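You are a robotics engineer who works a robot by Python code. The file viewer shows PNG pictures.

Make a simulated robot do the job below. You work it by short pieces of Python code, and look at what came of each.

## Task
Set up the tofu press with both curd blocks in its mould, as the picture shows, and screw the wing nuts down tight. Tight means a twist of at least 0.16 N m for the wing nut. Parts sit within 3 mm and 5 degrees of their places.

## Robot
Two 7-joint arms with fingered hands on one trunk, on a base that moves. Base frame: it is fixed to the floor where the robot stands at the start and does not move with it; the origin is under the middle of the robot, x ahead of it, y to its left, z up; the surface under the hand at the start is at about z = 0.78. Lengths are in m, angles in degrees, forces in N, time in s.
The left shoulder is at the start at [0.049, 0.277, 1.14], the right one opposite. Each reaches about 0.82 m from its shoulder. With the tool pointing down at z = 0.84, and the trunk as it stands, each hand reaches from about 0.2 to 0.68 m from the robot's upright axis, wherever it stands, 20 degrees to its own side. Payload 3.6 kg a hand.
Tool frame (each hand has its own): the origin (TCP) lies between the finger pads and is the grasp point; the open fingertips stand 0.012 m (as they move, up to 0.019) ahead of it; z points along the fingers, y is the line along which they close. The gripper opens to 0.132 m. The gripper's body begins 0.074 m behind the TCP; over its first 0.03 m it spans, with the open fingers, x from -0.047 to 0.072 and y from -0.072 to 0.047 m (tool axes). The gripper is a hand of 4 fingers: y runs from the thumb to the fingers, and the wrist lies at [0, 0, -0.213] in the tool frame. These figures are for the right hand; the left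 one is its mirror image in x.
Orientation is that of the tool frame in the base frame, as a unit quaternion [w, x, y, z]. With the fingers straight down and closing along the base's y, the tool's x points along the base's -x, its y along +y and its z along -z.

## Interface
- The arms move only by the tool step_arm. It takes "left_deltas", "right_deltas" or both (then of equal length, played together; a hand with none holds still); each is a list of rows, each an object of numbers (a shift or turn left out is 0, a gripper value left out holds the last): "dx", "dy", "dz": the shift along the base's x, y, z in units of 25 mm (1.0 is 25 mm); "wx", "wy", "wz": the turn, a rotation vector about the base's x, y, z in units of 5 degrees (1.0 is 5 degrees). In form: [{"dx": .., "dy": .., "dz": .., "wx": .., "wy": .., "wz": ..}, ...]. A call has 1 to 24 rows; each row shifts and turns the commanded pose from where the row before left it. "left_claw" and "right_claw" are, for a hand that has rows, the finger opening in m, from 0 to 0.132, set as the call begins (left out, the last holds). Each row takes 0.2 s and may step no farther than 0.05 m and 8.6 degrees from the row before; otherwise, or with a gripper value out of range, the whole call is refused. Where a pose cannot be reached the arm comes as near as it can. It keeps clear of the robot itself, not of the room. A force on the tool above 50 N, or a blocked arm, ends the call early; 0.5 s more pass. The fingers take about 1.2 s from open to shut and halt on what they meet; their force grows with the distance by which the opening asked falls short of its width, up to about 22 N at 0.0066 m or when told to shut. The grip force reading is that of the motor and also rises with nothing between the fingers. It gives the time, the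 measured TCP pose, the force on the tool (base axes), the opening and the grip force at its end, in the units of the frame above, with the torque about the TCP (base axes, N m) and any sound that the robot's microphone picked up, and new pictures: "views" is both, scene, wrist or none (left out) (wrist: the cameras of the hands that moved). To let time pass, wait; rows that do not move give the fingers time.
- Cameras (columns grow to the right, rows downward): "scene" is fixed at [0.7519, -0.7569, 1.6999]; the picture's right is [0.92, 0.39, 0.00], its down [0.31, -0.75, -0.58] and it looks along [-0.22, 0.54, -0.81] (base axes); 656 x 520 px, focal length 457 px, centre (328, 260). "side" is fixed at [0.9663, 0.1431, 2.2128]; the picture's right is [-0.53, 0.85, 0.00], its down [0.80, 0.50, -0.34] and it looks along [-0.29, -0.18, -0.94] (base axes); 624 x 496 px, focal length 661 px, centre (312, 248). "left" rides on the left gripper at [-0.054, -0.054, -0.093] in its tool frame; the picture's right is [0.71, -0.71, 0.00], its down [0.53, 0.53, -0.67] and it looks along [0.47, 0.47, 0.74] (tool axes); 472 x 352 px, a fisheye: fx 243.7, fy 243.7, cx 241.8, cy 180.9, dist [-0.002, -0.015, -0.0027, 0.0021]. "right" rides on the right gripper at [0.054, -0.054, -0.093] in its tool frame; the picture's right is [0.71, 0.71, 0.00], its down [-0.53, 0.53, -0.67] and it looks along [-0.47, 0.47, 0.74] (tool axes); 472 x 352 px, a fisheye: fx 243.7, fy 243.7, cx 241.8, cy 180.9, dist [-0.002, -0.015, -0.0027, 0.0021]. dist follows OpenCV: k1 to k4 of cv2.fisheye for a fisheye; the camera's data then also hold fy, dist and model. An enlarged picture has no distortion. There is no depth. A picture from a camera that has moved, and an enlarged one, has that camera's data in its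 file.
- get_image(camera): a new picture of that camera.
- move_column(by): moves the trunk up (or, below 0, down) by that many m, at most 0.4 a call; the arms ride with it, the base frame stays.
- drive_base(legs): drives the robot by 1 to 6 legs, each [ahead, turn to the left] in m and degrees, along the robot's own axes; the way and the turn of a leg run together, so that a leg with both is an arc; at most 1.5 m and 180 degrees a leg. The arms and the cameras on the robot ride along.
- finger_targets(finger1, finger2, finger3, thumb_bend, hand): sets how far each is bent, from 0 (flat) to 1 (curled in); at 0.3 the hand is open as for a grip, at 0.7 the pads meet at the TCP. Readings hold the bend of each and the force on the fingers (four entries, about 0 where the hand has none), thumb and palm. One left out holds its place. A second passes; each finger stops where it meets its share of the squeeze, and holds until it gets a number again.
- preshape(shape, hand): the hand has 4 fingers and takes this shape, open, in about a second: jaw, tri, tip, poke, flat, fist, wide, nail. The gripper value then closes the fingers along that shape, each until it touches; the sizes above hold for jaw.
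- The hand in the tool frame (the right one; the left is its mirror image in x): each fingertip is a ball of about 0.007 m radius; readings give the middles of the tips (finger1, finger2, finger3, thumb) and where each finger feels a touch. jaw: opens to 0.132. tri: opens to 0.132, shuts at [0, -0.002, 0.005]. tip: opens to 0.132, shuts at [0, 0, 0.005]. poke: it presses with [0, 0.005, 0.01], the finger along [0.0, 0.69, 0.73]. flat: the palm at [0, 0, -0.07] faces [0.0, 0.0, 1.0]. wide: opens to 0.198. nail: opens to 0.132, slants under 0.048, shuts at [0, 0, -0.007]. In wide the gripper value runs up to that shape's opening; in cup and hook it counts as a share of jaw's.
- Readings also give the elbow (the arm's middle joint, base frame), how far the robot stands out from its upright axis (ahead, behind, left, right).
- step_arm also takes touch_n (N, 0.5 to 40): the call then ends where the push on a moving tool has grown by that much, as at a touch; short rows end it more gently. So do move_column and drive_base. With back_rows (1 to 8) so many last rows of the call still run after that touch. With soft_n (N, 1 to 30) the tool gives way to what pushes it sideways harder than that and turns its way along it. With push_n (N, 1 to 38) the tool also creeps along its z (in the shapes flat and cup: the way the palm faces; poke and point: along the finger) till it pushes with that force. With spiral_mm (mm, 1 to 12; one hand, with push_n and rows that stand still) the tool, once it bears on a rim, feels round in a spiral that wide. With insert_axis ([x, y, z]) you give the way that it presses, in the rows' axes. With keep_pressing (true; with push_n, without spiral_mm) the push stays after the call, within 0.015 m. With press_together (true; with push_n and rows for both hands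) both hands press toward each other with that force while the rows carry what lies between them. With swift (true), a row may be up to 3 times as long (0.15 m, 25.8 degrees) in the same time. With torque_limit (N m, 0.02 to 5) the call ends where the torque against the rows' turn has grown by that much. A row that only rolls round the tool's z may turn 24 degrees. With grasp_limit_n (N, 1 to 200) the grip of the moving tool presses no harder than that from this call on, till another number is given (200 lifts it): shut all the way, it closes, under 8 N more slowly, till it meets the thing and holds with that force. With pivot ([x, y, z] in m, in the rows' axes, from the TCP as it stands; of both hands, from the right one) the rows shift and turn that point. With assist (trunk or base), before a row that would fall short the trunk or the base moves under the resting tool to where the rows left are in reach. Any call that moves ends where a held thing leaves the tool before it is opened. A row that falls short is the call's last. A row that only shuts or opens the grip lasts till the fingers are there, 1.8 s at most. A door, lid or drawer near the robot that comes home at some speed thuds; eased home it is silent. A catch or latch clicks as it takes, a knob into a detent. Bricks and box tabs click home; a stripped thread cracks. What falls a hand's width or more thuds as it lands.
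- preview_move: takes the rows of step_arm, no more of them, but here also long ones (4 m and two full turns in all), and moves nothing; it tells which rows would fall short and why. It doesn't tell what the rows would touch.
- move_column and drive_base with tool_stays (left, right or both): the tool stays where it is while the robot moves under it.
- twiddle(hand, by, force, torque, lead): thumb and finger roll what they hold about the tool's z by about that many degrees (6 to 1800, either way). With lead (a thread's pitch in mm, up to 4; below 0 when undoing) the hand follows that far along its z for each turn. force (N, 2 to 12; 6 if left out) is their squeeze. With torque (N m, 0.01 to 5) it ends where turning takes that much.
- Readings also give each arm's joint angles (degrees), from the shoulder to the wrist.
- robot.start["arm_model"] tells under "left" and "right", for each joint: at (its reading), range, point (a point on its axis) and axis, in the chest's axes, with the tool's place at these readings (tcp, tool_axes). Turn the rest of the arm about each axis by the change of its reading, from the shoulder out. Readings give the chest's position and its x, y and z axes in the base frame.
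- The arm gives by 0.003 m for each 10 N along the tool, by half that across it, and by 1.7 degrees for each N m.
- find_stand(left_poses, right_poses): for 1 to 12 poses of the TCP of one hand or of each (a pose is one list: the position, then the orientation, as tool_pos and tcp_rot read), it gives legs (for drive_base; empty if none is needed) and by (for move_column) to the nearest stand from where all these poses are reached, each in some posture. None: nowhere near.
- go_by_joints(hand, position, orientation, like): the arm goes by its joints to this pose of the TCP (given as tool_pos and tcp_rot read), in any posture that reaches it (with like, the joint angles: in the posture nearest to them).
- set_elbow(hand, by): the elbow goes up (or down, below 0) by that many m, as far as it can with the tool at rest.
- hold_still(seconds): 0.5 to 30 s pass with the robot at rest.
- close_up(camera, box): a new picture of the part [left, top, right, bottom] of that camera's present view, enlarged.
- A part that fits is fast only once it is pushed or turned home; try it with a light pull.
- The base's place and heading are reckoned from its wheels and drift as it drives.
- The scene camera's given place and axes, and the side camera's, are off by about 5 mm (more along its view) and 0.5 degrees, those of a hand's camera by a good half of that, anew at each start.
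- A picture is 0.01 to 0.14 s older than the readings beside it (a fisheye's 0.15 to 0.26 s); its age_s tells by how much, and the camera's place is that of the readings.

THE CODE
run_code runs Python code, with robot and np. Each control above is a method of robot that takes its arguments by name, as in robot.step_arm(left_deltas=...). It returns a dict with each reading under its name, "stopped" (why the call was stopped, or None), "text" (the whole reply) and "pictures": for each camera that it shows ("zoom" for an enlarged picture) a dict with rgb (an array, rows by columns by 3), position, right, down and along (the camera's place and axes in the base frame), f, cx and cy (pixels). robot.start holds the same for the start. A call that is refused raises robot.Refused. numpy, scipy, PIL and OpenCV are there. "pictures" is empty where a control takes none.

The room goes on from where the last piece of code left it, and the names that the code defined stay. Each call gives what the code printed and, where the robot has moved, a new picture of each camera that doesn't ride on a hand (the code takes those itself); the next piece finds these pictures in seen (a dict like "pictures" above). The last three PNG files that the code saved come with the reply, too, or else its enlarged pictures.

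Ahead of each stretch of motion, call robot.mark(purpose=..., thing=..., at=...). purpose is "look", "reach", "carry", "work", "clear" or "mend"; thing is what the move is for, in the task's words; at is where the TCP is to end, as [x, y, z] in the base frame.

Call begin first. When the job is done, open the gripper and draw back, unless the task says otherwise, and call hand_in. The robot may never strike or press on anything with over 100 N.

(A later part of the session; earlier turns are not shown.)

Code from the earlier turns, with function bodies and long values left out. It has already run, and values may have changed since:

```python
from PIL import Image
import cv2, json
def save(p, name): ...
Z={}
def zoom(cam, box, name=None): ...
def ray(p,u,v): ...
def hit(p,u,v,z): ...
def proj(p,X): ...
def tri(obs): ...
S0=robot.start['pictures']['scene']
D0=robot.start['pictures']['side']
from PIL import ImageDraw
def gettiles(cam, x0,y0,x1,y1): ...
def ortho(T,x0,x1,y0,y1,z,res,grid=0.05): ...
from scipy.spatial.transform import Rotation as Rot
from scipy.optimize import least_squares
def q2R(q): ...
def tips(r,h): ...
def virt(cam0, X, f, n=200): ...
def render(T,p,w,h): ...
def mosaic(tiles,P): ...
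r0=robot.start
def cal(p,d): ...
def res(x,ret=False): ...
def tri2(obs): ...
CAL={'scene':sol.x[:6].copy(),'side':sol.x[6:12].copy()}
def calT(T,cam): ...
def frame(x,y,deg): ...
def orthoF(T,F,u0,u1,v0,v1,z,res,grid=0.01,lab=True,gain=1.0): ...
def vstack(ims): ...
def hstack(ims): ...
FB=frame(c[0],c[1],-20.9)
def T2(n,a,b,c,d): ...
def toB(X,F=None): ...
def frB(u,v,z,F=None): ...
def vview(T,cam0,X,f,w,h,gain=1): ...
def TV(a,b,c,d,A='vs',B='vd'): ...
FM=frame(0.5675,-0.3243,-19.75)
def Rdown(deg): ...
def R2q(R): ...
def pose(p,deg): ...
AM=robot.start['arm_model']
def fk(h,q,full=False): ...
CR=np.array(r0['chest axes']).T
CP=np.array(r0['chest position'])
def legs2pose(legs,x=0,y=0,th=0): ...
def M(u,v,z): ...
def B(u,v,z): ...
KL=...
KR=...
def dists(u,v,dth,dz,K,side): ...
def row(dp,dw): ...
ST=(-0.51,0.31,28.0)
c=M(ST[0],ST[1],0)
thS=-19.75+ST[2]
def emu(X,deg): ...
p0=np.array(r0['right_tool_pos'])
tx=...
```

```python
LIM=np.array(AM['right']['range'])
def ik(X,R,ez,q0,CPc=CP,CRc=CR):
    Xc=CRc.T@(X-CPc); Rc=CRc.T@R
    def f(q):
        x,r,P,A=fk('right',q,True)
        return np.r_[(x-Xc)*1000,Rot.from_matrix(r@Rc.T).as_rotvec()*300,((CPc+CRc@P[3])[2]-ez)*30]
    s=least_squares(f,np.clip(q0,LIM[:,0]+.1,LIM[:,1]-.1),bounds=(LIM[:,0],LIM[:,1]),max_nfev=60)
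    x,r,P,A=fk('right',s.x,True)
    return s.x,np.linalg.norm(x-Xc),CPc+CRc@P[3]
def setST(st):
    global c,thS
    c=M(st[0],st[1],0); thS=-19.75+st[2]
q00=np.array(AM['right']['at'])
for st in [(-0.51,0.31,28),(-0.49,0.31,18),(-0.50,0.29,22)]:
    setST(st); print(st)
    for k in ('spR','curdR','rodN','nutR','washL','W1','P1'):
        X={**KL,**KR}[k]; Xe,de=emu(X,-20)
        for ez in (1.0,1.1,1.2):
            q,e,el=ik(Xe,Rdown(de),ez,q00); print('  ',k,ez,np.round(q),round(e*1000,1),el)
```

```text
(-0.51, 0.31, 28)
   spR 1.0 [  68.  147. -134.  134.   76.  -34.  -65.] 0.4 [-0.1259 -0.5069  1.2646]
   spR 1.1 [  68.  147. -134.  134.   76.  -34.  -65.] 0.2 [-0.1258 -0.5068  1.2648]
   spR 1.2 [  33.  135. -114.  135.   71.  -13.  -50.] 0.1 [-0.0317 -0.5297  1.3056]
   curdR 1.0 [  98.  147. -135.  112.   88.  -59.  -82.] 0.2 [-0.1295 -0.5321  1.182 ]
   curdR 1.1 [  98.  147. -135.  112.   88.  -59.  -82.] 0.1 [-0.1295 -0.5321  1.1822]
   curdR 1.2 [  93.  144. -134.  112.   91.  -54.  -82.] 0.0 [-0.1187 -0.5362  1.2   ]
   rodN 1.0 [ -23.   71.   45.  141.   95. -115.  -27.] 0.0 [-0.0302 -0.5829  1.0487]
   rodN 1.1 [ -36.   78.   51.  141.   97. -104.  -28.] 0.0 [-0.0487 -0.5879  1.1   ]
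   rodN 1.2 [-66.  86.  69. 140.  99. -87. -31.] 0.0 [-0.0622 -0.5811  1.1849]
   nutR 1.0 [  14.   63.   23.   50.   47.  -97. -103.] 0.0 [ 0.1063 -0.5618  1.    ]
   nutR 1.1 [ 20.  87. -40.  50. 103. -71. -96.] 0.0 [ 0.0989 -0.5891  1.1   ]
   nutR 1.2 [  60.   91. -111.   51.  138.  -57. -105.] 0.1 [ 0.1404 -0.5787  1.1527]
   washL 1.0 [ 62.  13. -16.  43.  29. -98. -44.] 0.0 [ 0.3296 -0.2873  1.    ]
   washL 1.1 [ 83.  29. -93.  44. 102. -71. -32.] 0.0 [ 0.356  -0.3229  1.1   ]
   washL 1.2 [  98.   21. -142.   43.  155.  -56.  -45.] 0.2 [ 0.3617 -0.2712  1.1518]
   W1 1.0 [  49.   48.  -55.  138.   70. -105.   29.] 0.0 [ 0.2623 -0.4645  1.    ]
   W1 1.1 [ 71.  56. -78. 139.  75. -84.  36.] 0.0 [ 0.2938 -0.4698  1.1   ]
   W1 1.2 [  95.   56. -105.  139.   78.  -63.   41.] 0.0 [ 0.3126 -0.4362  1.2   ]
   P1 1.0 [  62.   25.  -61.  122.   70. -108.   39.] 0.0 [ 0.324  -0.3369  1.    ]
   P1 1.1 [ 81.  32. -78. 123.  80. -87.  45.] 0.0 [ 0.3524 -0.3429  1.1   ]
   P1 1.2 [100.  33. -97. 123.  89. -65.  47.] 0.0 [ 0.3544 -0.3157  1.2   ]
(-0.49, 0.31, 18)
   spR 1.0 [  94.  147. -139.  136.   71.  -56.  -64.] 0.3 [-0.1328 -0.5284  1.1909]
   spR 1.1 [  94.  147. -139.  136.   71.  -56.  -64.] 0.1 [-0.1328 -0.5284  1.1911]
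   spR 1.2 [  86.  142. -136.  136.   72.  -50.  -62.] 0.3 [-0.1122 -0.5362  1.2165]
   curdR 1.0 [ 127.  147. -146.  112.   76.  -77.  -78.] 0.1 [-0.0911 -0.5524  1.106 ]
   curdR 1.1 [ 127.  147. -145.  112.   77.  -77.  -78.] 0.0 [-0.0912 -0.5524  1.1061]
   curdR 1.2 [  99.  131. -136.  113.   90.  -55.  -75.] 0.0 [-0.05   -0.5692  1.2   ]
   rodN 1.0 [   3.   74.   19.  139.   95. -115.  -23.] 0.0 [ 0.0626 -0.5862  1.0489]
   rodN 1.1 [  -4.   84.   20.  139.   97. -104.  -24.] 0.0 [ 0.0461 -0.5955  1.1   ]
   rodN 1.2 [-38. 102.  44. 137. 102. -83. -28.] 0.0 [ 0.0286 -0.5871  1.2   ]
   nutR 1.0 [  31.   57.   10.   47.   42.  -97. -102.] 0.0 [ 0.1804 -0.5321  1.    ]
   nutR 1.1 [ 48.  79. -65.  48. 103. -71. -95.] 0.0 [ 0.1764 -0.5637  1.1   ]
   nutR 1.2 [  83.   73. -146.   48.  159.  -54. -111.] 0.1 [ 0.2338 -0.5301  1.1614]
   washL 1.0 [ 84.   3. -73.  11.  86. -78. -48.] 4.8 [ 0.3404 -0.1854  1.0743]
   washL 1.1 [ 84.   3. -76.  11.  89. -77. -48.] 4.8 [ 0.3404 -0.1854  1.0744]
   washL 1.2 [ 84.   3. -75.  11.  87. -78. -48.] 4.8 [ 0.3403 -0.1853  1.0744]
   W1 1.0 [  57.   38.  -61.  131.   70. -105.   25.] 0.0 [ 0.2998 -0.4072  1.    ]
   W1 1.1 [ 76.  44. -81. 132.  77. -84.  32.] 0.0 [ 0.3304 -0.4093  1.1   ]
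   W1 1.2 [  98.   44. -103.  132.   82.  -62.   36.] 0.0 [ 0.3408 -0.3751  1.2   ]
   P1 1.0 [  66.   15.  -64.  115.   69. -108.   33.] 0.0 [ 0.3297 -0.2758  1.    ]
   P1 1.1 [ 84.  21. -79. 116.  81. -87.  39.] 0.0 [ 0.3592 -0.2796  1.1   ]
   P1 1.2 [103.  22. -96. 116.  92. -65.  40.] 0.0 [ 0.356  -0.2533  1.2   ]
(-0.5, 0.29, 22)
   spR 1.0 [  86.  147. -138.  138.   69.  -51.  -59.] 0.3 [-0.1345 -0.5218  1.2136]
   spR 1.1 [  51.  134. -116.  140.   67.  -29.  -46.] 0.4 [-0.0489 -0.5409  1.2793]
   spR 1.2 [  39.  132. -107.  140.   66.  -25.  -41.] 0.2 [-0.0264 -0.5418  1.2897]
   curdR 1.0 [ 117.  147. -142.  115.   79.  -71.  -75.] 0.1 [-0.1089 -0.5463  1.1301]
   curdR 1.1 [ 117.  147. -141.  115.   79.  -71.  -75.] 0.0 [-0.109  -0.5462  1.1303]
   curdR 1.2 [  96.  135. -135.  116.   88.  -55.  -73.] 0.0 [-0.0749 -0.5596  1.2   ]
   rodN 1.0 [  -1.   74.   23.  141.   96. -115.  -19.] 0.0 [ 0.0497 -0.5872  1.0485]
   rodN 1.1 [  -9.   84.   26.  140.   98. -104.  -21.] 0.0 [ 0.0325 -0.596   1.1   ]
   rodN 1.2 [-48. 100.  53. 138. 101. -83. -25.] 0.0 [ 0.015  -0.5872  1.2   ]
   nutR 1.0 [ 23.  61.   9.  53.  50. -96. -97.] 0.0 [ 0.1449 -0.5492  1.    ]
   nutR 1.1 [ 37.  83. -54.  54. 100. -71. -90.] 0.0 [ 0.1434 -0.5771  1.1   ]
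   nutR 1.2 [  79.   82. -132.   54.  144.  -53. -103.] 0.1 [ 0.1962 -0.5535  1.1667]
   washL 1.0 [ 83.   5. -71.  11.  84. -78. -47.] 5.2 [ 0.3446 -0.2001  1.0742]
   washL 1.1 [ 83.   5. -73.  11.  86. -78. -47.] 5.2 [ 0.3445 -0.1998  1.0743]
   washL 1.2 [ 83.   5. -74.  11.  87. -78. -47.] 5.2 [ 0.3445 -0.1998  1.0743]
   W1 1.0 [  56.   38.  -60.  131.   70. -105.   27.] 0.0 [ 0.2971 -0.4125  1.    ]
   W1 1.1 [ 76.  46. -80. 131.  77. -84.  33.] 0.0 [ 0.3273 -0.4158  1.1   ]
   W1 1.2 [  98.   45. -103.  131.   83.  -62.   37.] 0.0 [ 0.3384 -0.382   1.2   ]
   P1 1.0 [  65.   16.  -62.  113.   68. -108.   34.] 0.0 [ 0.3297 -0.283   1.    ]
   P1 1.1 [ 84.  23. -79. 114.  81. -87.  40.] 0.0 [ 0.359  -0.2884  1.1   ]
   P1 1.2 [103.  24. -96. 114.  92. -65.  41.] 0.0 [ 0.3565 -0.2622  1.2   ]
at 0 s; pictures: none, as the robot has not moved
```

```python
def prev(st,dz,keys,deg=-20):
    setST(st); res_={}
    for k in keys:
        X={**KL,**KR,**KX}[k]; Xe,de=emu(X,deg); Xe=Xe-[0,0,dz]
        cen,_=emu(B(0,0,1.0),deg); cen=cen-[0,0,dz]
        mid=np.array([Xe[0],Xe[1],max(0.95-dz,Xe[2])])
        r=robot.preview_move(right_deltas=[row(cen-p0,[0,0,np.radians(de)]),row(mid-cen,[0,0,0]),row(Xe-mid,[0,0,0])])
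        t=r['text'].split('\n')[0]
        if not t.startswith('every'): res_[k]=t[28:140]
    return res_
KX={'spL':np.array([.707,.062,.81]),'nutL':np.array([.782,.044,.80]),'washR':np.array([.4576,-.4821,.80]),'slatR':np.array([.538,-.508,.80]),'bar':np.array([.4875,-.416,.80]),'barup':B(0,0,1.0),'rodNup':B(-.122,0,1.0)}
keys=list({**KL,**KR,**KX})
for st in [(-0.49,0.31,10),(-0.48,0.31,5),(-0.48,0.31,24)]:
    for dz in (-0.06,0,0.08,0.16):
        print(st,dz)
        for k,v in prev(st,dz,keys).items(): print('    ',k,v)
```

```text
(-0.49, 0.31, 10) -0.06
     washL  row 2, 3 (row 2: the arm is stretched; short by 0.045 m and 0.0 degrees; no clear posture reaches the last pose
     nutL  row 2, 3 (row 2: the arm would meet the robot's body; short by 0.003 m and 0.0 degrees; the last pose is in rea
(-0.49, 0.31, 10) 0
     washL  row 2, 3 (row 2: the arm is stretched; short by 0.038 m and 0.0 degrees; no clear posture reaches the last pose
     nutL  row 3 (row 3: the arm is stretched; short by 0.062 m and 0.0 degrees; the last pose is in reach with the trunk 
(-0.49, 0.31, 10) 0.08
     P4  row 3 (row 3: the arm would meet the other arm; short by 0.058 m and 0.0 degrees; the last pose is in reach wit
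     washL  row 2, 3 (row 2: the arm is stretched; short by 0.04 m and 0.0 degrees; the last pose is in reach with the trun
     nutR  row 3 (row 3: the arm is stretched; short by 0.035 m and 0.0 degrees; the last pose is in reach with the trunk 
     spL  row 3 (row 3: the arm would meet the other arm; short by 0.066 m and 0.0 degrees; another posture of the arm re
     nutL  row 3 (row 3: the arm would meet the robot's body; short by 0.14 m and 0.0 degrees; the last pose is in reach w
(-0.49, 0.31, 10) 0.16
     P4  row 2, 3 (row 2: the arm would meet the other arm; short by 0.01 m and 0.0 degrees; another posture of the arm 
     lid  row 3 (row 3: the arm is stretched; short by 0.012 m and 0.0 degrees; the last pose is in reach with the trunk 
     washL  row 2, 3 (row 2: the arm is stretched; short by 0.056 m and 0.0 degrees; the last pose is in reach with the tru
     nutR  row 3 (row 3: the arm is stretched; short by 0.12 m and 0.0 degrees; the last pose is in reach with the trunk m
     spL  row 3 (row 3: the arm would meet the robot's body; short by 0.006 m and 0.0 degrees; the last pose is in reach 
     nutL  row 2, 3 (row 2: the arm is stretched; short by 0.019 m and 0.0 degrees; the last pose is in reach with the tru
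(-0.48, 0.31, 5) -0.06
     P4  row 3 (row 3: the arm would meet the other arm; short by 0.078 m and 0.0 degrees; another posture of the arm re
     washL  row 2, 3 (row 2: the arm is stretched; short by 0.067 m and 0.0 degrees; no clear posture reaches the last pose
     spL  row 2, 3 (row 2: the arm would meet the other arm; short by 0.01 m and 0.0 degrees; the last pose is in reach w
     nutL  row 2, 3 (row 2: the arm would meet the robot's body; short by 0.028 m and 0.0 degrees; no clear posture reache
(-0.48, 0.31, 5) 0
     P4  row 3 (row 3: the arm would meet the other arm; short by 0.053 m and 0.0 degrees; the last pose is in reach wit
     washL  row 2, 3 (row 2: the arm is stretched; short by 0.06 m and 0.0 degrees; no clear posture reaches the last pose 
     spL  row 2, 3 (row 2: the arm would meet the other arm; short by 0.01 m and 0.0 degrees; the last pose is in reach w
     nutL  row 2, 3 (row 2: the arm would meet the robot's body; short by 0.02 m and 0.0 degrees; the last pose is in reac
(-0.48, 0.31, 5) 0.08
     P4  row 2, 3 (row 2: the arm would meet the other arm; short by 0.023 m and 0.0 degrees; the last pose is in reach 
     washL  row 2, 3 (row 2: the arm would meet the robot's body; short by 0.062 m and 0.0 degrees; the last pose is in rea
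     nutR  row 3 (row 3: the arm is stretched; short by 0.075 m and 0.0 degrees; the last pose is in reach with the trunk 
     spL  row 2, 3 (row 2: the arm would meet the other arm; short by 0.032 m and 0.0 degrees; the last pose is in reach 
     nutL  row 2, 3 (row 2: the arm would meet the other arm; short by 0.049 m and 0.0 degrees; the last pose is in reach 
(-0.48, 0.31, 5) 0.16
     P4  row 2, 3 (row 2: the arm would meet the other arm; short by 0.047 m and 0.0 degrees; another posture of the arm
     lid  row 3 (row 3: the arm is stretched; short by 0.047 m and 0.0 degrees; the last pose is in reach with the trunk 
     washL  row 2, 3 (row 2: the arm is stretched; short by 0.076 m and 0.0 degrees; the last pose is in reach with the tru
     nutR  row 2, 3 (row 2: the arm is stretched; short by 0.003 m and 0.0 degrees; the last pose is in reach with the tru
     spL  row 2, 3 (row 2: the arm would meet the other arm; short by 0.056 m and 0.0 degrees; the last pose is in reach 
     nutL  row 2, 3 (row 2: the arm would meet the robot's body; short by 0.041 m and 0.0 degrees; the last pose is in rea
(-0.48, 0.31, 24) -0.06
     spR  row 2, 3 (row 2: joint 2 at its end (1 is at the shoulder); short by 0.129 m and 0.0 degrees; another posture o
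     curdR  row 2, 3 (row 2: joint 2 at its end (1 is at the shoulder); short by 0.062 m and 0.0 degrees; another posture o
(-0.48, 0.31, 24) 0
     spR  row 2, 3 (row 2: joint 2 at its end (1 is at the shoulder); short by 0.128 m and 0.0 degrees; another posture o
     curdR  row 2 (row 2: joint 2 at its end (1 is at the shoulder); short by 0.036 m and 0.0 degrees; another posture of t
     rodN  row 2, 3 (row 2: joint 4 at its end (1 is at the shoulder); short by 0.019 m and 0.0 degrees; another posture o
     rodNup  row 2, 3 (row 2: joint 2, 4 at its end (1 is at the shoulder); short by 0.007 m and 0.0 degrees; another postur
(-0.48, 0.31, 24) 0.08
     spR  row 2 (row 2: joint 2, 4 at its end (1 is at the shoulder); short by 0.034 m and 0.0 degrees; another posture o
     rodN  row 2, 3 (row 2: joint 2, 4 at its end (1 is at the shoulder); short by 0.01 m and 0.0 degrees; another posture
     rodNup  row 2, 3 (row 2: joint 4 at its end (1 is at the shoulder); short by 0.017 m and 0.0 degrees; another posture o
(-0.48, 0.31, 24) 0.16
     washL  row 3 (row 3: the arm is stretched; short by 0.047 m and 0.0 degrees; the last pose is in reach with the trunk
at 0 s; pictures: scene, side
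```

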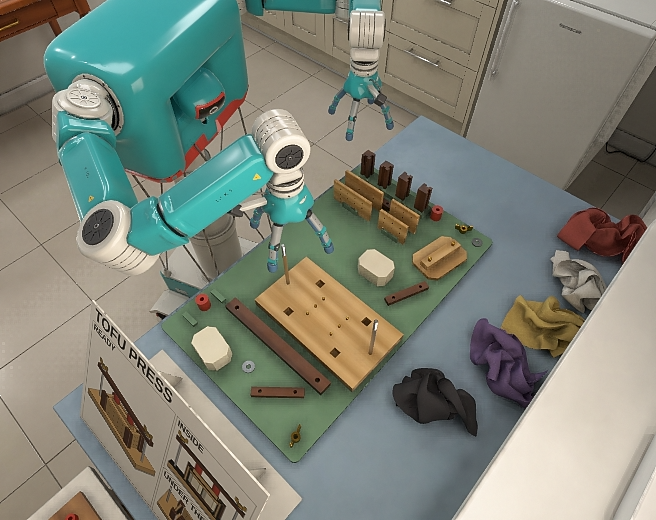

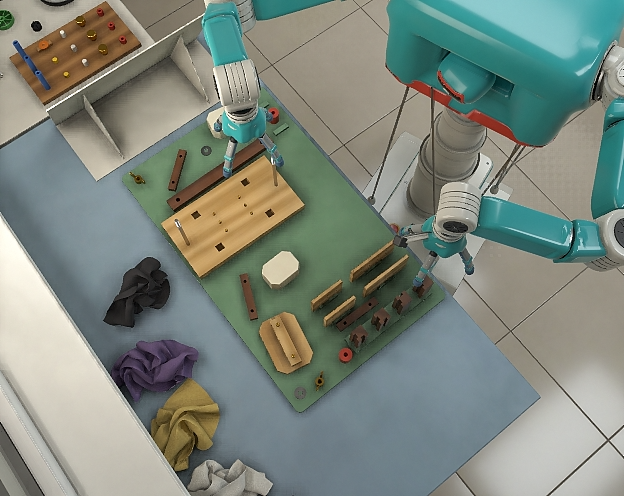

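```python
S={'r':r0}
def upd(r):
    S['r']=r
    if r.get('stopped'): print('STOPPED:',r['stopped'])
    return r
def brief(r=None,h='right'):
    r=r or S['r']; R=q2R(r[h+'_tcp_rot']); e=Rot.from_matrix(R@np.diag([-1.,1,-1])).as_euler('ZYX',degrees=True)
    print('t',r['clock'],'pos',np.array(r[h+'_tool_pos']),'ypr',np.round(e,2),'F',r[h+'_wrist_force'],'T',r[h+'_wrist_torque'],'w',r[h+'_gripper_width'],'g',r[h+'_grip_force'],'ff',r[h+'_finger forces'],'q',r[h+'_joint angles'])
tg=M(-0.49,0.31,0); th=-19.75+12
def f(x):
    p=legs2pose([(0.05,x[0]),(x[1],0),(0.06,th+0.1-x[0])],0.0018,-0.0035,-0.1); return [p[0]-tg[0],p[1]-tg[1]]
x=least_squares(f,[40,0.15]).x; legs=[[0.05,float(x[0])],[float(x[1]),0.0],[0.06,float(th+0.1-x[0])]]; print(legs,tg)
d=np.array([0.38,0.40,1.0])-np.array(r0['left_tool_pos'])
rows=[row(d/8,[0,0,np.radians(30)/8])]*8
print(robot.preview_move(left_deltas=rows)['text'])
robot.mark(purpose='clear',thing='idle left hand, out of the way of the tofu press parts',at=[0.38,0.40,1.0])
r=upd(robot.step_arm(left_deltas=rows)); brief(r,'left')
endp=tg+Rot.from_euler('z',th,degrees=True).apply(r0['right_tool_pos'])
robot.mark(purpose='reach',thing='tofu press parts',at=[float(a) for a in endp])
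r=upd(robot.drive_base(legs=legs)); print(r['text'])
```

```text
[[0.05, 43.08580217319869], [0.1483098380475896, 0.0], [0.06, -50.735802173198685]] [0.2111 0.133  0.    ]
every row is in reach
left fingertips at the last pose, as now bent (base frame): [[0.443, 0.436, 0.996], [0.344, 0.463, 0.996], [0.317, 0.363, 0.996], [0.417, 0.336, 0.996]]
t 2.7 pos [0.3834 0.3983 1.0014] ypr [30.13  0.14 -0.08] F [-0.4, -0.4, -0.9] T [-0.03, 0.01, -0.02] w 0.132 g 0.1 ff [0.1, 0.0, 0.0, 0.0, 0.0, 0.0] q [66.9, 92.7, -53.2, 116.6, -76.8, 92.4, -18.2]
STOPPED: stopped in leg 3: the robot was blocked (base on something outside, ahead, 0.24 m up); the commanded pose is now the measured one
clock: 8.2
left_tool_pos: [0.1183, 0.6475, 1.0019]
left_tcp_rot: [0.0, -0.633, 0.774, -0.001]
left_wrist_force: [-0.6, -0.1, 0.1]
left_wrist_torque: [0.04, 0.0, -0.01]
left_gripper_width: 0.132
left_grip_force: 0.1
left_shape: jaw
left_bend: [0.3, 0.3, 0.3, 0.3]
left_finger forces: [0.0, 0.1, 0.1, 0.1, 0.0, 0.1]
left_fingertips: [[-0.0729, -0.0003, 0.0049], [-0.0001, 0.0732, 0.0047], [0.0734, 0.0007, 0.0054], [0.0006, -0.0732, 0.0043]]
left_joint angles: [66.9, 92.7, -53.1, 116.5, -76.7, 92.5, -18.3]
left_elbow: [-0.1646, 0.5856, 1.1955]
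right_tool_pos: [0.7191, 0.2559, 1.0427]
right_tcp_rot: [-0.002, -0.41, 0.912, -0.001]
right_wrist_force: [0.0, 0.1, 1.1]
right_wrist_torque: [-0.02, 0.0, 0.03]
right_gripper_width: 0.132
right_grip_force: 0.0
right_shape: jaw
right_bend: [0.3, 0.3, 0.3, 0.3]
right_finger forces: [0.1, 0.0, 0.1, 0.0, 0.0, 0.1]
right_fingertips: [[0.072, 0.001, 0.0046], [0.0004, 0.0723, 0.0051], [-0.0722, 0.0003, 0.0046], [0.0007, -0.0729, 0.0045]]
right_joint angles: [72.8, 58.8, -39.3, 92.1, 88.3, -115.2, -43.3]
right_elbow: [0.7101, -0.0078, 1.1378]
trunk travel left (down, up): [-0.401, 0.275]
robot x, y, heading: [0.1611, 0.0964, 48.4]
stands out: [0.571, 0.257, 0.64, 0.555]
chest position: [0.1691, 0.1012, 1.1231]
chest axes: [[0.6638, 0.7468, -0.0397], [-0.7474, 0.6644, 0.0], [0.0264, 0.0297, 0.9992]]
stops so far: 1
stopped in leg 3: the robot was blocked (base on something outside, ahead, 0.24 m up); the commanded pose is now the measured one
at 8 s; pictures: scene, side
```

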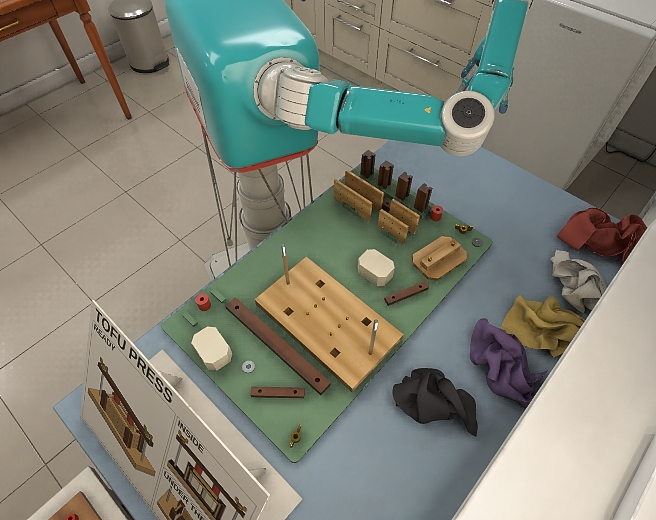

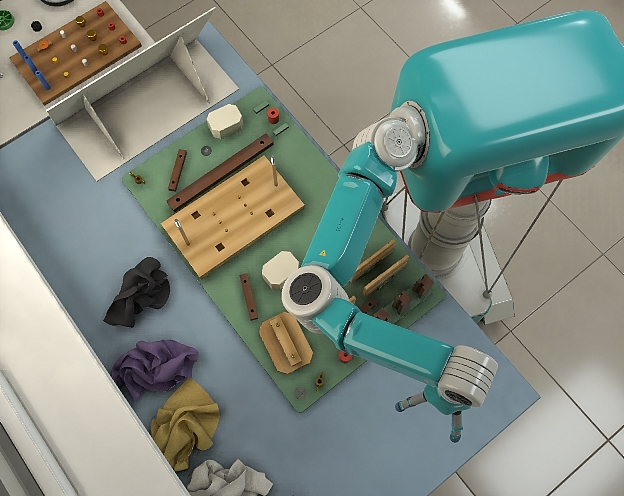

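```python
ims=[]
for c_ in ('left','right'):
    r=robot.get_image(camera=c_); p=r['pictures'][c_]; Z['h1'+c_]=p; ims.append(Image.fromarray(p['rgb']).resize((944,704),Image.LANCZOS))
hstack(ims).save('hands.png')
zoom('side',[370,160,560,350],'d_rob2.png')
zoom('scene',[170,150,330,300],'s_rob2.png')
print(toB([0.1611,0.0964,0],FM))
```

```text
[-0.5247  0.2586  0.    ]
at 8 s; pictures: hands.png, d_rob2.png, s_rob2.png
```

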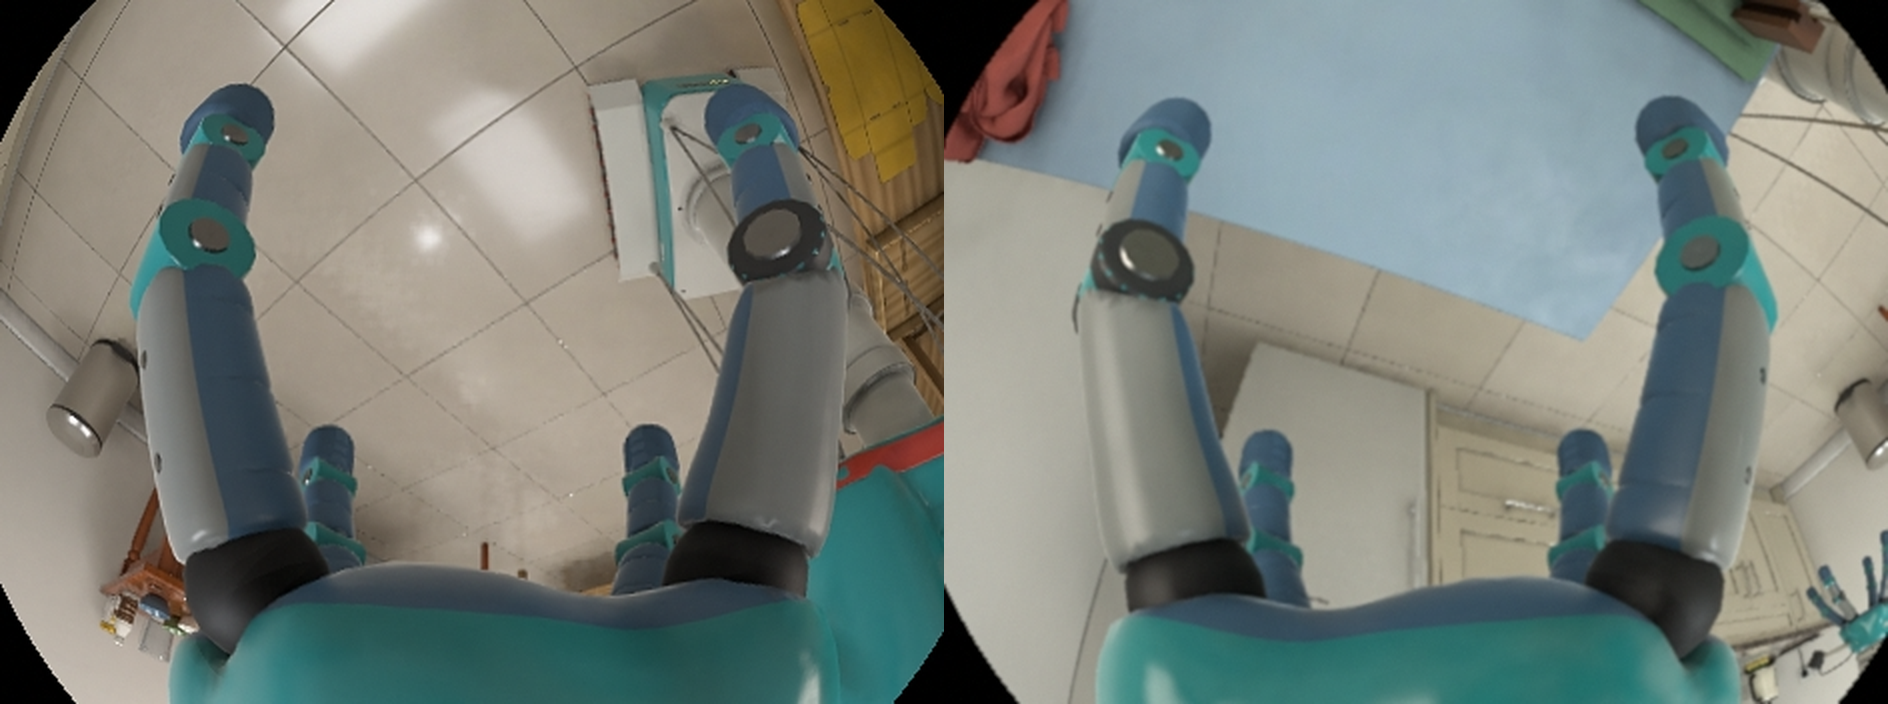

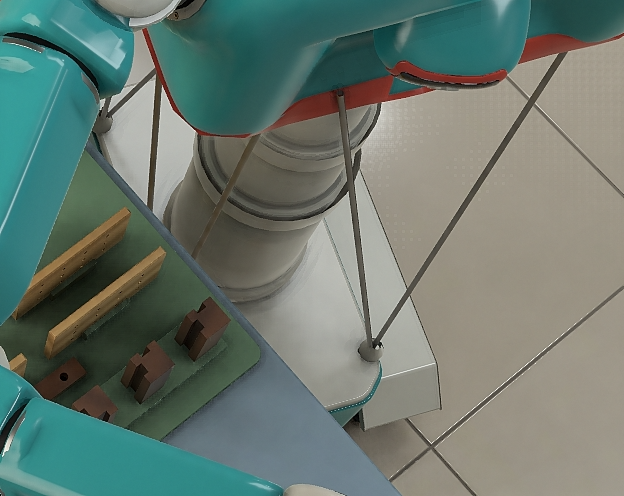

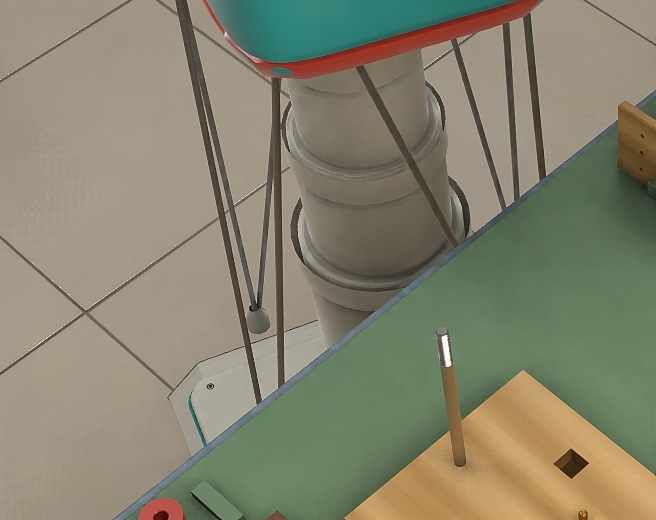

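```python
p=zoom('left',[280,0,472,220],'l_under.png')
print({k:v for k,v in p.items() if k!='rgb'})
pl=Z['h1left']
rb=np.array([0.1611,0.0964,0]); Rb=Rot.from_euler('z',48.4,degrees=True).as_matrix()
pd=cal(Z['d_rob2.png'],CAL['side'])
for nm,uv in {'fender FL top':(437,362),'fender FL low':(441,409),'body FL':(380,378),'ball':(371,350)}.items():
    for z in (0.1,0.2,0.28): print(nm,z,Rb.T@(hit(pd,*uv,z)-rb))
# floor-level view from the left camera
xs=np.arange(1.0,-0.4,-0.002); ys=np.arange(0.8,-0.8,-0.002)
ims=[]
for z in (0.0,0.24):
    P=FM[0]+(np.arange(0.3,-0.9,-0.002))[:,None,None]*FM[1]+(np.arange(0.7,-0.7,-0.002))[None,:,None]*FM[2]+[0,0,z]
    uv=proj(pl,P).astype(np.float32); im=Image.fromarray(cv2.remap(pl['rgb'],uv[...,0],uv[...,1],cv2.INTER_CUBIC)); d=ImageDraw.Draw(im)
    for u in np.arange(-0.8,0.3,0.1): d.line([(0,(0.3-u)/0.002),(700,(0.3-u)/0.002)],fill=(255,255,255)); d.text((2,(0.3-u)/0.002),'%.1f'%u,fill=(255,0,0))
    for v in np.arange(-0.6,0.7,0.1): d.text(((0.7-v)/0.002,2),'%.1f'%v,fill=(255,0,0))
    ims.append(im)
hstack(ims).save('floor.png')
```

```text
{'position': array([0.1828, 0.6893, 1.0941]), 'right': array([ 0.5509, -0.8345,  0.0002]), 'down': array([-0.6209, -0.4097,  0.6682]), 'along': array([-0.5576, -0.3683, -0.7439]), 'f': 197.4, 'cx': 48.4, 'cy': 423.2, 'age_s': 0.221}
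fender FL top 0.1 [0.193  0.2254 0.1   ]
fender FL top 0.2 [0.2108 0.1879 0.2   ]
fender FL top 0.28 [0.2251 0.1579 0.28  ]
fender FL low 0.1 [0.2512 0.2072 0.1   ]
fender FL low 0.2 [0.2663 0.1706 0.2   ]
fender FL low 0.28 [0.2784 0.1412 0.28  ]
body FL 0.1 [0.1924 0.1485 0.1   ]
body FL 0.2 [0.2103 0.1146 0.2   ]
body FL 0.28 [0.2246 0.0875 0.28  ]
ball 0.1 [0.1549 0.151  0.1   ]
ball 0.2 [0.1746 0.117  0.2   ]
ball 0.28 [0.1903 0.0898 0.28  ]
at 8 s; pictures: l_under.png, floor.png
```

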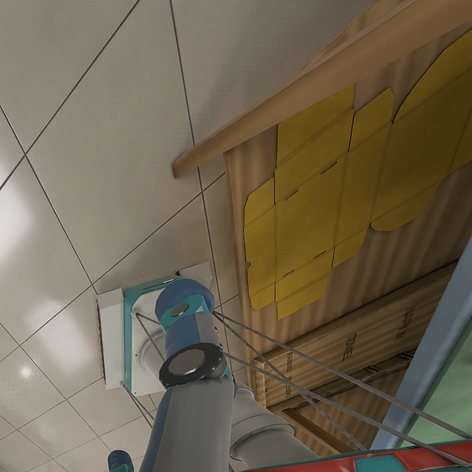

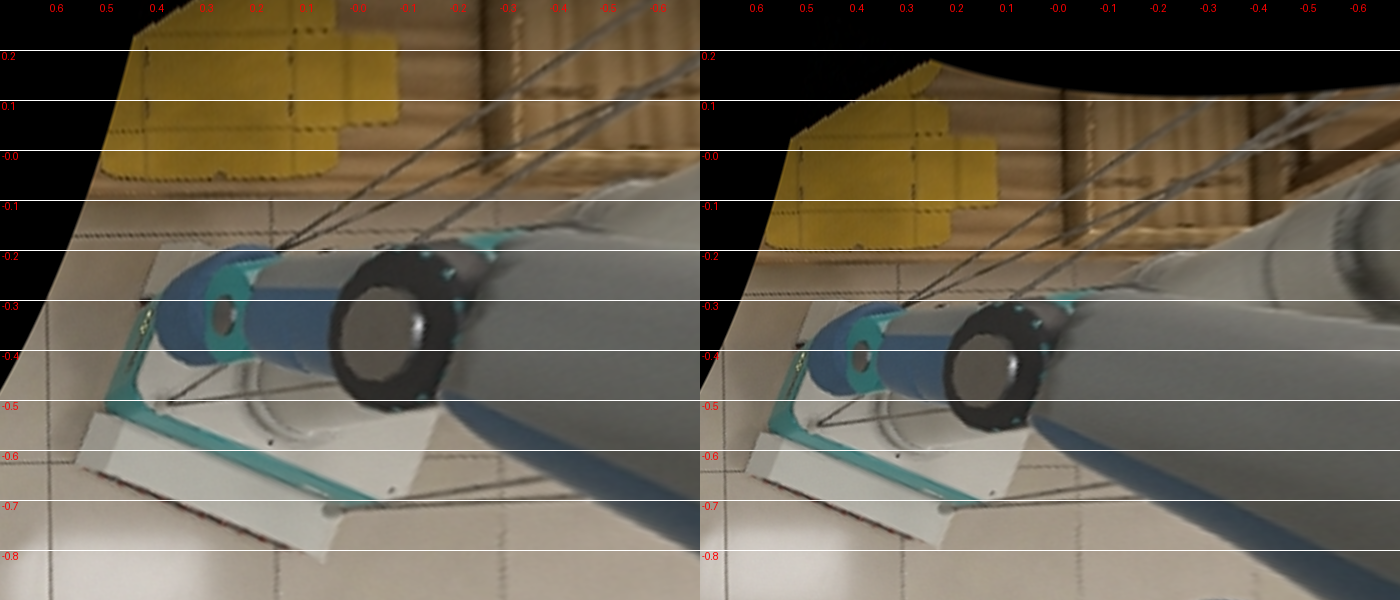

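```python
pu=Z['l_under.png']
p2=zoom('left',[290,20,420,160],'l_under2.png')
for nm,a,b in (('ball',(135,316),(371,350)),('fender',(97,295),(441,409))):
    X,e=tri2([(pu,*a),(pd,*b)]); print(nm,X,e.ravel(),Rb.T@(X-rb))
print('leg foot',toB(hit(pu,175,177,0),FM))
for z in (0.2,0.24,0.26,0.28):
    print(z,[toB(hit(pu,u,v,z),FM) for u,v in ((224,152),(240,290),(252,390))],[toB(hit(pu,u,v,z),FM) for u,v in ((232,152),(247,290))])
```

```text
ball [0.2025 0.2988 0.2434] [ 0.1612 -1.2464 -0.3655 -3.6259] [0.1788 0.1034 0.2434]
fender [0.1664 0.4245 0.0817] [0.0068 0.1322 0.0768 0.3408] [0.2489 0.2139 0.0817]
leg foot [-0.2403  0.7013  0.    ]
0.2 [array([-0.2072,  0.6894,  0.2   ]), array([-0.1975,  0.2889,  0.2   ]), array([-0.1821, -0.2758,  0.2   ])] [array([-0.1898,  0.6763,  0.2   ]), array([-0.1762,  0.273 ,  0.2   ])]
0.24 [array([-0.2295,  0.6954,  0.24  ]), array([-0.2202,  0.3128,  0.24  ]), array([-0.2055, -0.2266,  0.24  ])] [array([-0.2128,  0.6829,  0.24  ]), array([-0.1999,  0.2976,  0.24  ])]
0.26 [array([-0.2406,  0.6984,  0.26  ]), array([-0.2315,  0.3248,  0.26  ]), array([-0.2171, -0.202 ,  0.26  ])] [array([-0.2243,  0.6862,  0.26  ]), array([-0.2117,  0.3099,  0.26  ])]
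0.28 [array([-0.2517,  0.7014,  0.28  ]), array([-0.2429,  0.3368,  0.28  ]), array([-0.2288, -0.1774,  0.28  ])] [array([-0.2358,  0.6895,  0.28  ]), array([-0.2235,  0.3223,  0.28  ])]
at 8 s; pictures: l_under2.png
```

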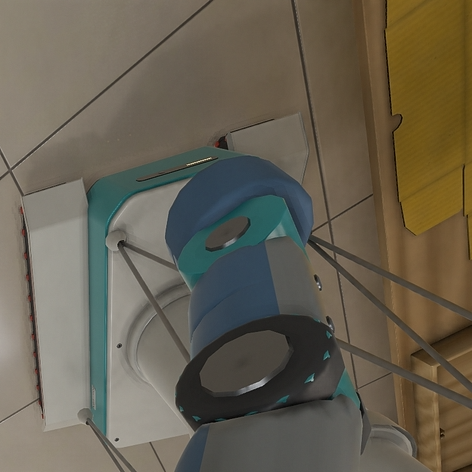

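```python
def emu(X,deg):
    bx,by,bt=S['r']['robot x, y, heading']
    R=Rot.from_euler('z',bt-thS,degrees=True).as_matrix()
    return R@(X-c)+[bx,by,0], deg+bt-thS
def prev(st,dz,keys,deg=-20):
    setST(st); res_={}; p0=np.array(S['r']['right_tool_pos']); y0=S['r']['robot x, y, heading'][2]
    for k in keys:
        X={**KL,**KR,**KX}[k]; Xe,de=emu(X,deg); Xe=Xe-[0,0,dz]
        cen,_=emu(B(0,0,1.0),deg); cen=cen-[0,0,dz]
        mid=np.array([Xe[0],Xe[1],max(0.95-dz,Xe[2])])
        r=robot.preview_move(right_deltas=[row(cen-p0,[0,0,np.radians(de-y0)]),row(mid-cen,[0,0,0]),row(Xe-mid,[0,0,0])])
        t=r['text'].split('\n')[0]
        if not t.startswith('every'): res_[k]=t[28:150]
    return res_
for st in [(-0.58,0.29,18),(-0.58,0.29,22),(-0.58,0.29,40)]:
    for dz in (-0.06,0,0.08):
        print(st,dz)
        for k,v in prev(st,dz,keys).items(): print('    ',k,v)
```

```text
(-0.58, 0.29, 18) -0.06
     washL  row 2, 3 (row 2: the arm is stretched; short by 0.12 m and 0.0 degrees; no clear posture reaches the last pose from here;
     nutR  row 2, 3 (row 2: the arm is stretched; short by 0.037 m and 0.0 degrees; no clear posture reaches the last pose from here
     nutL  row 2, 3 (row 2: the arm is stretched; short by 0.072 m and 0.0 degrees; no clear posture reaches the last pose from here
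(-0.58, 0.29, 18) 0
     lid  row 3 (row 3: the arm is stretched; short by 0.012 m and 0.0 degrees; the last pose is in reach with the trunk moved by -
     washL  row 2, 3 (row 2: the arm is stretched; short by 0.109 m and 0.0 degrees; no clear posture reaches the last pose from here
     nutR  row 2, 3 (row 2: the arm is stretched; short by 0.029 m and 0.0 degrees; the last pose is in reach with the trunk moved b
     nutL  row 2, 3 (row 2: the arm is stretched; short by 0.065 m and 0.0 degrees; no clear posture reaches the last pose from here
(-0.58, 0.29, 18) 0.08
     lid  row 3 (row 3: the arm is stretched; short by 0.081 m and 0.0 degrees; the last pose is in reach with the trunk moved by -
     washL  row 2, 3 (row 2: the arm is stretched; short by 0.11 m and 0.0 degrees; no clear posture reaches the last pose from here;
     nutR  row 2, 3 (row 2: the arm is stretched; short by 0.031 m and 0.0 degrees; the last pose is in reach with the trunk moved b
     spL  row 3 (row 3: the arm is stretched; short by 0.042 m and 0.0 degrees; the last pose is in reach with the trunk moved by -
     nutL  row 2, 3 (row 2: the arm is stretched; short by 0.067 m and 0.0 degrees; the last pose is in reach with the trunk moved b
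(-0.58, 0.29, 22) -0.06
     washL  row 2, 3 (row 2: the arm is stretched; short by 0.089 m and 0.0 degrees; no clear posture reaches the last pose from here
     nutR  row 2, 3 (row 2: the arm is stretched; short by 0.021 m and 0.0 degrees; the last pose is in reach with the trunk moved b
     spR  row 2, 3 (row 2: joint 2 at its end (1 is at the shoulder); short by 0.009 m and 0.0 degrees; another posture of the arm 
     nutL  row 2, 3 (row 2: the arm is stretched; short by 0.042 m and 0.0 degrees; no clear posture reaches the last pose from here
(-0.58, 0.29, 22) 0
     washL  row 2, 3 (row 2: the arm is stretched; short by 0.081 m and 0.0 degrees; no clear posture reaches the last pose from here
     nutR  row 2, 3 (row 2: the arm is stretched; short by 0.013 m and 0.0 degrees; the last pose is in reach with the trunk moved b
     nutL  row 2, 3 (row 2: the arm is stretched; short by 0.034 m and 0.0 degrees; the last pose is in reach with the trunk moved b
(-0.58, 0.29, 22) 0.08
     lid  row 3 (row 3: the arm is stretched; short by 0.012 m and 0.0 degrees; the last pose is in reach with the trunk moved by -
     washL  row 2, 3 (row 2: the arm is stretched; short by 0.082 m and 0.0 degrees; the last pose is in reach with the trunk moved b
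     nutR  row 2, 3 (row 2: the arm is stretched; short by 0.015 m and 0.0 degrees; the last pose is in reach with the trunk moved b
     nutL  row 2, 3 (row 2: the arm is stretched; short by 0.038 m and 0.0 degrees; the last pose is in reach with the trunk moved b
(-0.58, 0.29, 40) -0.06
     spR  row 2, 3 (row 2: joint 2 at its end (1 is at the shoulder); short by 0.183 m and 0.0 degrees; another posture of the arm 
     curdR  row 2, 3 (row 2: joint 2 at its end (1 is at the shoulder); short by 0.133 m and 0.0 degrees; another posture of the arm 
(-0.58, 0.29, 40) 0
     spR  row 2, 3 (row 2: joint 2 at its end (1 is at the shoulder); short by 0.179 m and 0.0 degrees; another posture of the arm 
     curdR  row 2, 3 (row 2: joint 2 at its end (1 is at the shoulder); short by 0.113 m and 0.0 degrees; another posture of the arm 
(-0.58, 0.29, 40) 0.08
     washL  row 3 (row 3: the arm is stretched; short by 0.016 m and 0.0 degrees; the last pose is in reach with the trunk moved by -
     nutR  row 3 (row 3: the arm is stretched; short by 0.016 m and 0.0 degrees; the last pose is in reach with the trunk moved by -
at 8 s; pictures: scene, side
```

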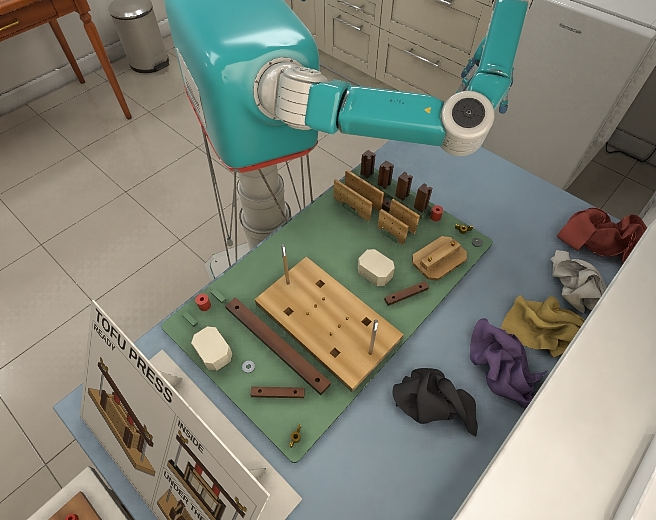

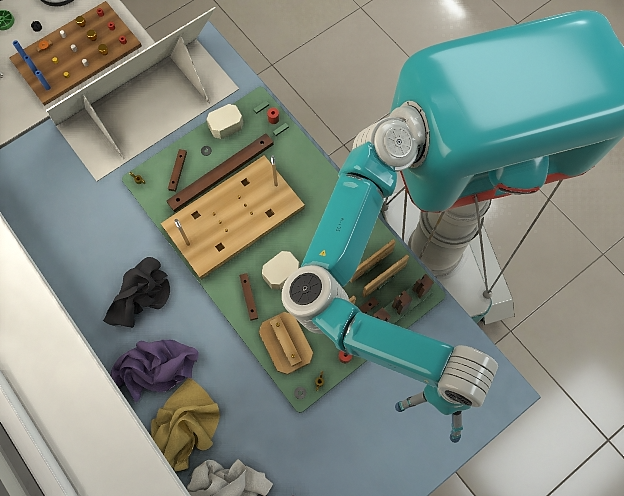

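```python
def camnow(cam): return cal({'scene':S0,'side':D0}[cam],CAL[cam])
def zoomat(cam,X,k=6.0):
    c0=camnow(cam); W,Hh=(656,520) if cam=='scene' else (624,496)
    u,v=proj(c0,X); w,h=W/k+0.1,Hh/k+0.1
    x=float(np.clip(u-w/2,0,W-w)); y=float(np.clip(v-h/2,0,Hh-h))
    return cal(robot.close_up(camera=cam,box=[x,y,x+w,y+h])['pictures']['zoom'],CAL[cam])
def vistips(r,h='right'):
    R=q2R(r[h+'_tcp_rot']); t=np.array(r[h+'_fingertips']).copy(); rad=t.copy(); rad[:,2]=0; rad/=np.linalg.norm(rad,axis=1)[:,None]
    t=t+0.0015*rad-[0,0,0.0022]
    return np.array(r[h+'_tool_pos'])+t@R.T
T=vistips(S['r']); p=zoomat('side',T.mean(0),5); im=Image.fromarray(p['rgb']); d=ImageDraw.Draw(im)
for X in T:
    u,v=proj(p,X); rr=p['f']*0.009/((X-p['position'])@p['along']); d.ellipse([u-rr,v-rr,u+rr,v+rr],outline=(255,0,0))
im.save('chk.png')
def ext(u,th):
    t=np.radians(th); return u+0.257*abs(np.cos(t))+0.225*abs(np.sin(t))
def sim(legs,s):
    out=[]
    for a,t in legs:
        for i in range(10): s=legs2pose([(a/10,t/10)],*s); out.append((*s,ext(s[0],s[2])))
    return np.array(out)
s0=(-0.5247,0.2586,68.15)
for t1 in (35,42,50):
    def f(x):
        e=sim([(0.02,t1),(x[0],0),(x[1],-(68.15+t1-22)*0.5),(x[1]*0.0,-(68.15+t1-22)*0.5)],s0)[-1]; return [e[0]+0.58,e[1]-0.29]
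    x=least_squares(f,[0.1,-0.05]).x; lg=[(0.02,t1),(x[0],0),(x[1],-(68.15+t1-22)*0.5),(0,-(68.15+t1-22)*0.5)]
    o=sim(lg,s0); print(lg,ext(s0[0],s0[2]),np.round(o[:,3],3))
```

```text
[(0.02, 35), (np.float64(0.16674413438771485), 0), (np.float64(-0.15500030508240373), -40.575), (0, -40.575)] -0.22021395304338703 [-0.23  -0.24  -0.252 -0.265 -0.279 -0.294 -0.286 -0.271 -0.258 -0.246 -0.249 -0.253 -0.257 -0.261 -0.265 -0.268 -0.272 -0.276 -0.28  -0.284 -0.295 -0.31
 -0.326 -0.317 -0.302 -0.289 -0.278 -0.27  -0.265 -0.262 -0.254 -0.248 -0.243 -0.24  -0.238 -0.239 -0.241 -0.245 -0.25  -0.257]
[(0.02, 42), (np.float64(0.14911553573295525), 0), (np.float64(-0.13142803617205867), -44.075), (0, -44.075)] -0.22021395304338703 [-0.232 -0.245 -0.26  -0.276 -0.294 -0.283 -0.266 -0.251 -0.237 -0.225 -0.23  -0.235 -0.24  -0.245 -0.25  -0.255 -0.261 -0.266 -0.271 -0.276 -0.285 -0.298
 -0.312 -0.329 -0.332 -0.315 -0.299 -0.287 -0.277 -0.27  -0.26  -0.252 -0.245 -0.241 -0.239 -0.239 -0.24  -0.244 -0.25  -0.257]
[(0.02, 50), (np.float64(0.13068169801380605), 0), (np.float64(-0.10653017292492024), -48.075), (0, -48.075)] -0.22021395304338703 [-0.234 -0.251 -0.269 -0.29  -0.284 -0.264 -0.246 -0.23  -0.217 -0.206 -0.212 -0.218 -0.225 -0.231 -0.237 -0.243 -0.249 -0.255 -0.262 -0.268 -0.274 -0.284
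 -0.296 -0.312 -0.33  -0.344 -0.324 -0.307 -0.293 -0.281 -0.268 -0.258 -0.249 -0.243 -0.24  -0.238 -0.24  -0.243 -0.249 -0.257]
at 8 s; pictures: chk.png
```

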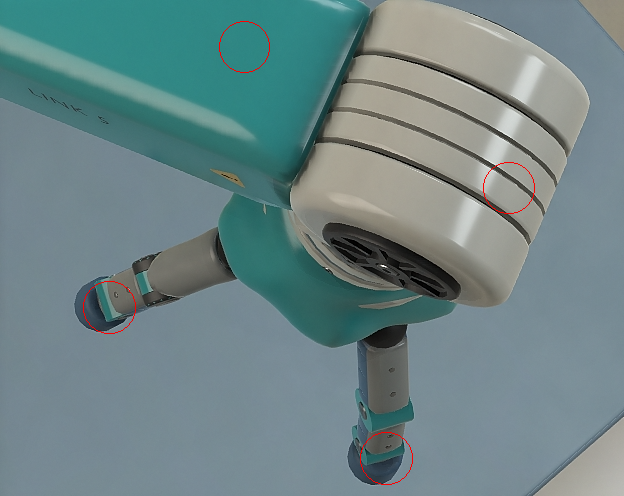

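```python
def mk(x): return [[float(x[0]),0.0],[0.03,26.0],[float(x[1]),0.0],[0.0,22-68.15-26]]
def f(x):
    e=sim(mk(x),s0)[-1]; return [e[0]+0.582,e[1]-0.29]
x=least_squares(f,[-0.14,0.13]).x; legs=mk(x); print(legs,np.round(sim(legs,s0)[:,3],3))
endp=M(-0.582,0.29,0)+Rot.from_euler('z',2.25,degrees=True).apply(r0['right_tool_pos'])
robot.mark(purpose='mend',thing='stand clear of the shelf under the table',at=[float(a) for a in endp])
r=upd(robot.drive_base(legs=legs)); print(r['text']); print(toB([*r['robot x, y, heading'][:2],0],FM))
```

```text
[[-0.1404476267206459, 0.0], [0.03, 26.0], [0.13271689574274156, 0.0], [0.0, -72.15]] [-0.225 -0.231 -0.236 -0.241 -0.246 -0.252 -0.257 -0.262 -0.267 -0.272 -0.279 -0.286 -0.294 -0.302 -0.311 -0.321 -0.331 -0.343 -0.34  -0.329 -0.33  -0.331
 -0.332 -0.333 -0.334 -0.335 -0.336 -0.337 -0.338 -0.339 -0.344 -0.315 -0.29  -0.27  -0.255 -0.245 -0.241 -0.242 -0.248 -0.259]
clock: 15.3
left_tool_pos: [0.4897, 0.589, 1.0002]
left_tcp_rot: [0.0, -0.275, 0.961, -0.001]
left_wrist_force: [-0.1, -0.1, 0.1]
left_wrist_torque: [0.0, 0.01, 0.03]
left_gripper_width: 0.132
left_grip_force: 0.1
left_shape: jaw
left_bend: [0.3, 0.3, 0.3, 0.3]
left_finger forces: [0.1, 0.0, 0.1, 0.0, 0.0, 0.0]
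left_fingertips: [[-0.0729, -0.0003, 0.0049], [-0.0001, 0.0732, 0.0047], [0.0734, 0.0007, 0.0054], [0.0006, -0.0732, 0.0043]]
left_joint angles: [66.9, 92.4, -53.1, 116.6, -76.9, 92.5, -17.9]
left_elbow: [0.2512, 0.7525, 1.1965]
right_tool_pos: [0.6168, -0.1146, 1.0421]
right_tcp_rot: [-0.001, -0.014, 1.0, 0.0]
right_wrist_force: [-0.7, 0.4, -0.8]
right_wrist_torque: [-0.01, -0.02, 0.0]
right_gripper_width: 0.132
right_grip_force: 0.1
right_shape: jaw
right_bend: [0.3, 0.3, 0.3, 0.3]
right_finger forces: [0.1, 0.0, 0.0, 0.1, 0.1, 0.0]
right_fingertips: [[0.072, 0.001, 0.0046], [0.0004, 0.0723, 0.0051], [-0.0722, 0.0003, 0.0046], [0.0007, -0.0729, 0.0045]]
right_joint angles: [72.6, 58.9, -39.2, 92.1, 88.2, -115.1, -43.5]
right_elbow: [0.419, -0.2922, 1.137]
trunk travel left (down, up): [-0.401, 0.275]
robot x, y, heading: [0.1169, 0.18, 1.8]
stands out: [0.571, 0.258, 0.64, 0.555]
chest position: [0.1258, 0.1819, 1.1244]
chest axes: [[0.9988, 0.0296, -0.0387], [-0.0296, 0.9996, -0.0001], [0.0387, 0.0013, 0.9993]]
stops so far: 1
[-0.5945  0.3224  0.    ]
at 15 s; pictures: scene, side
```

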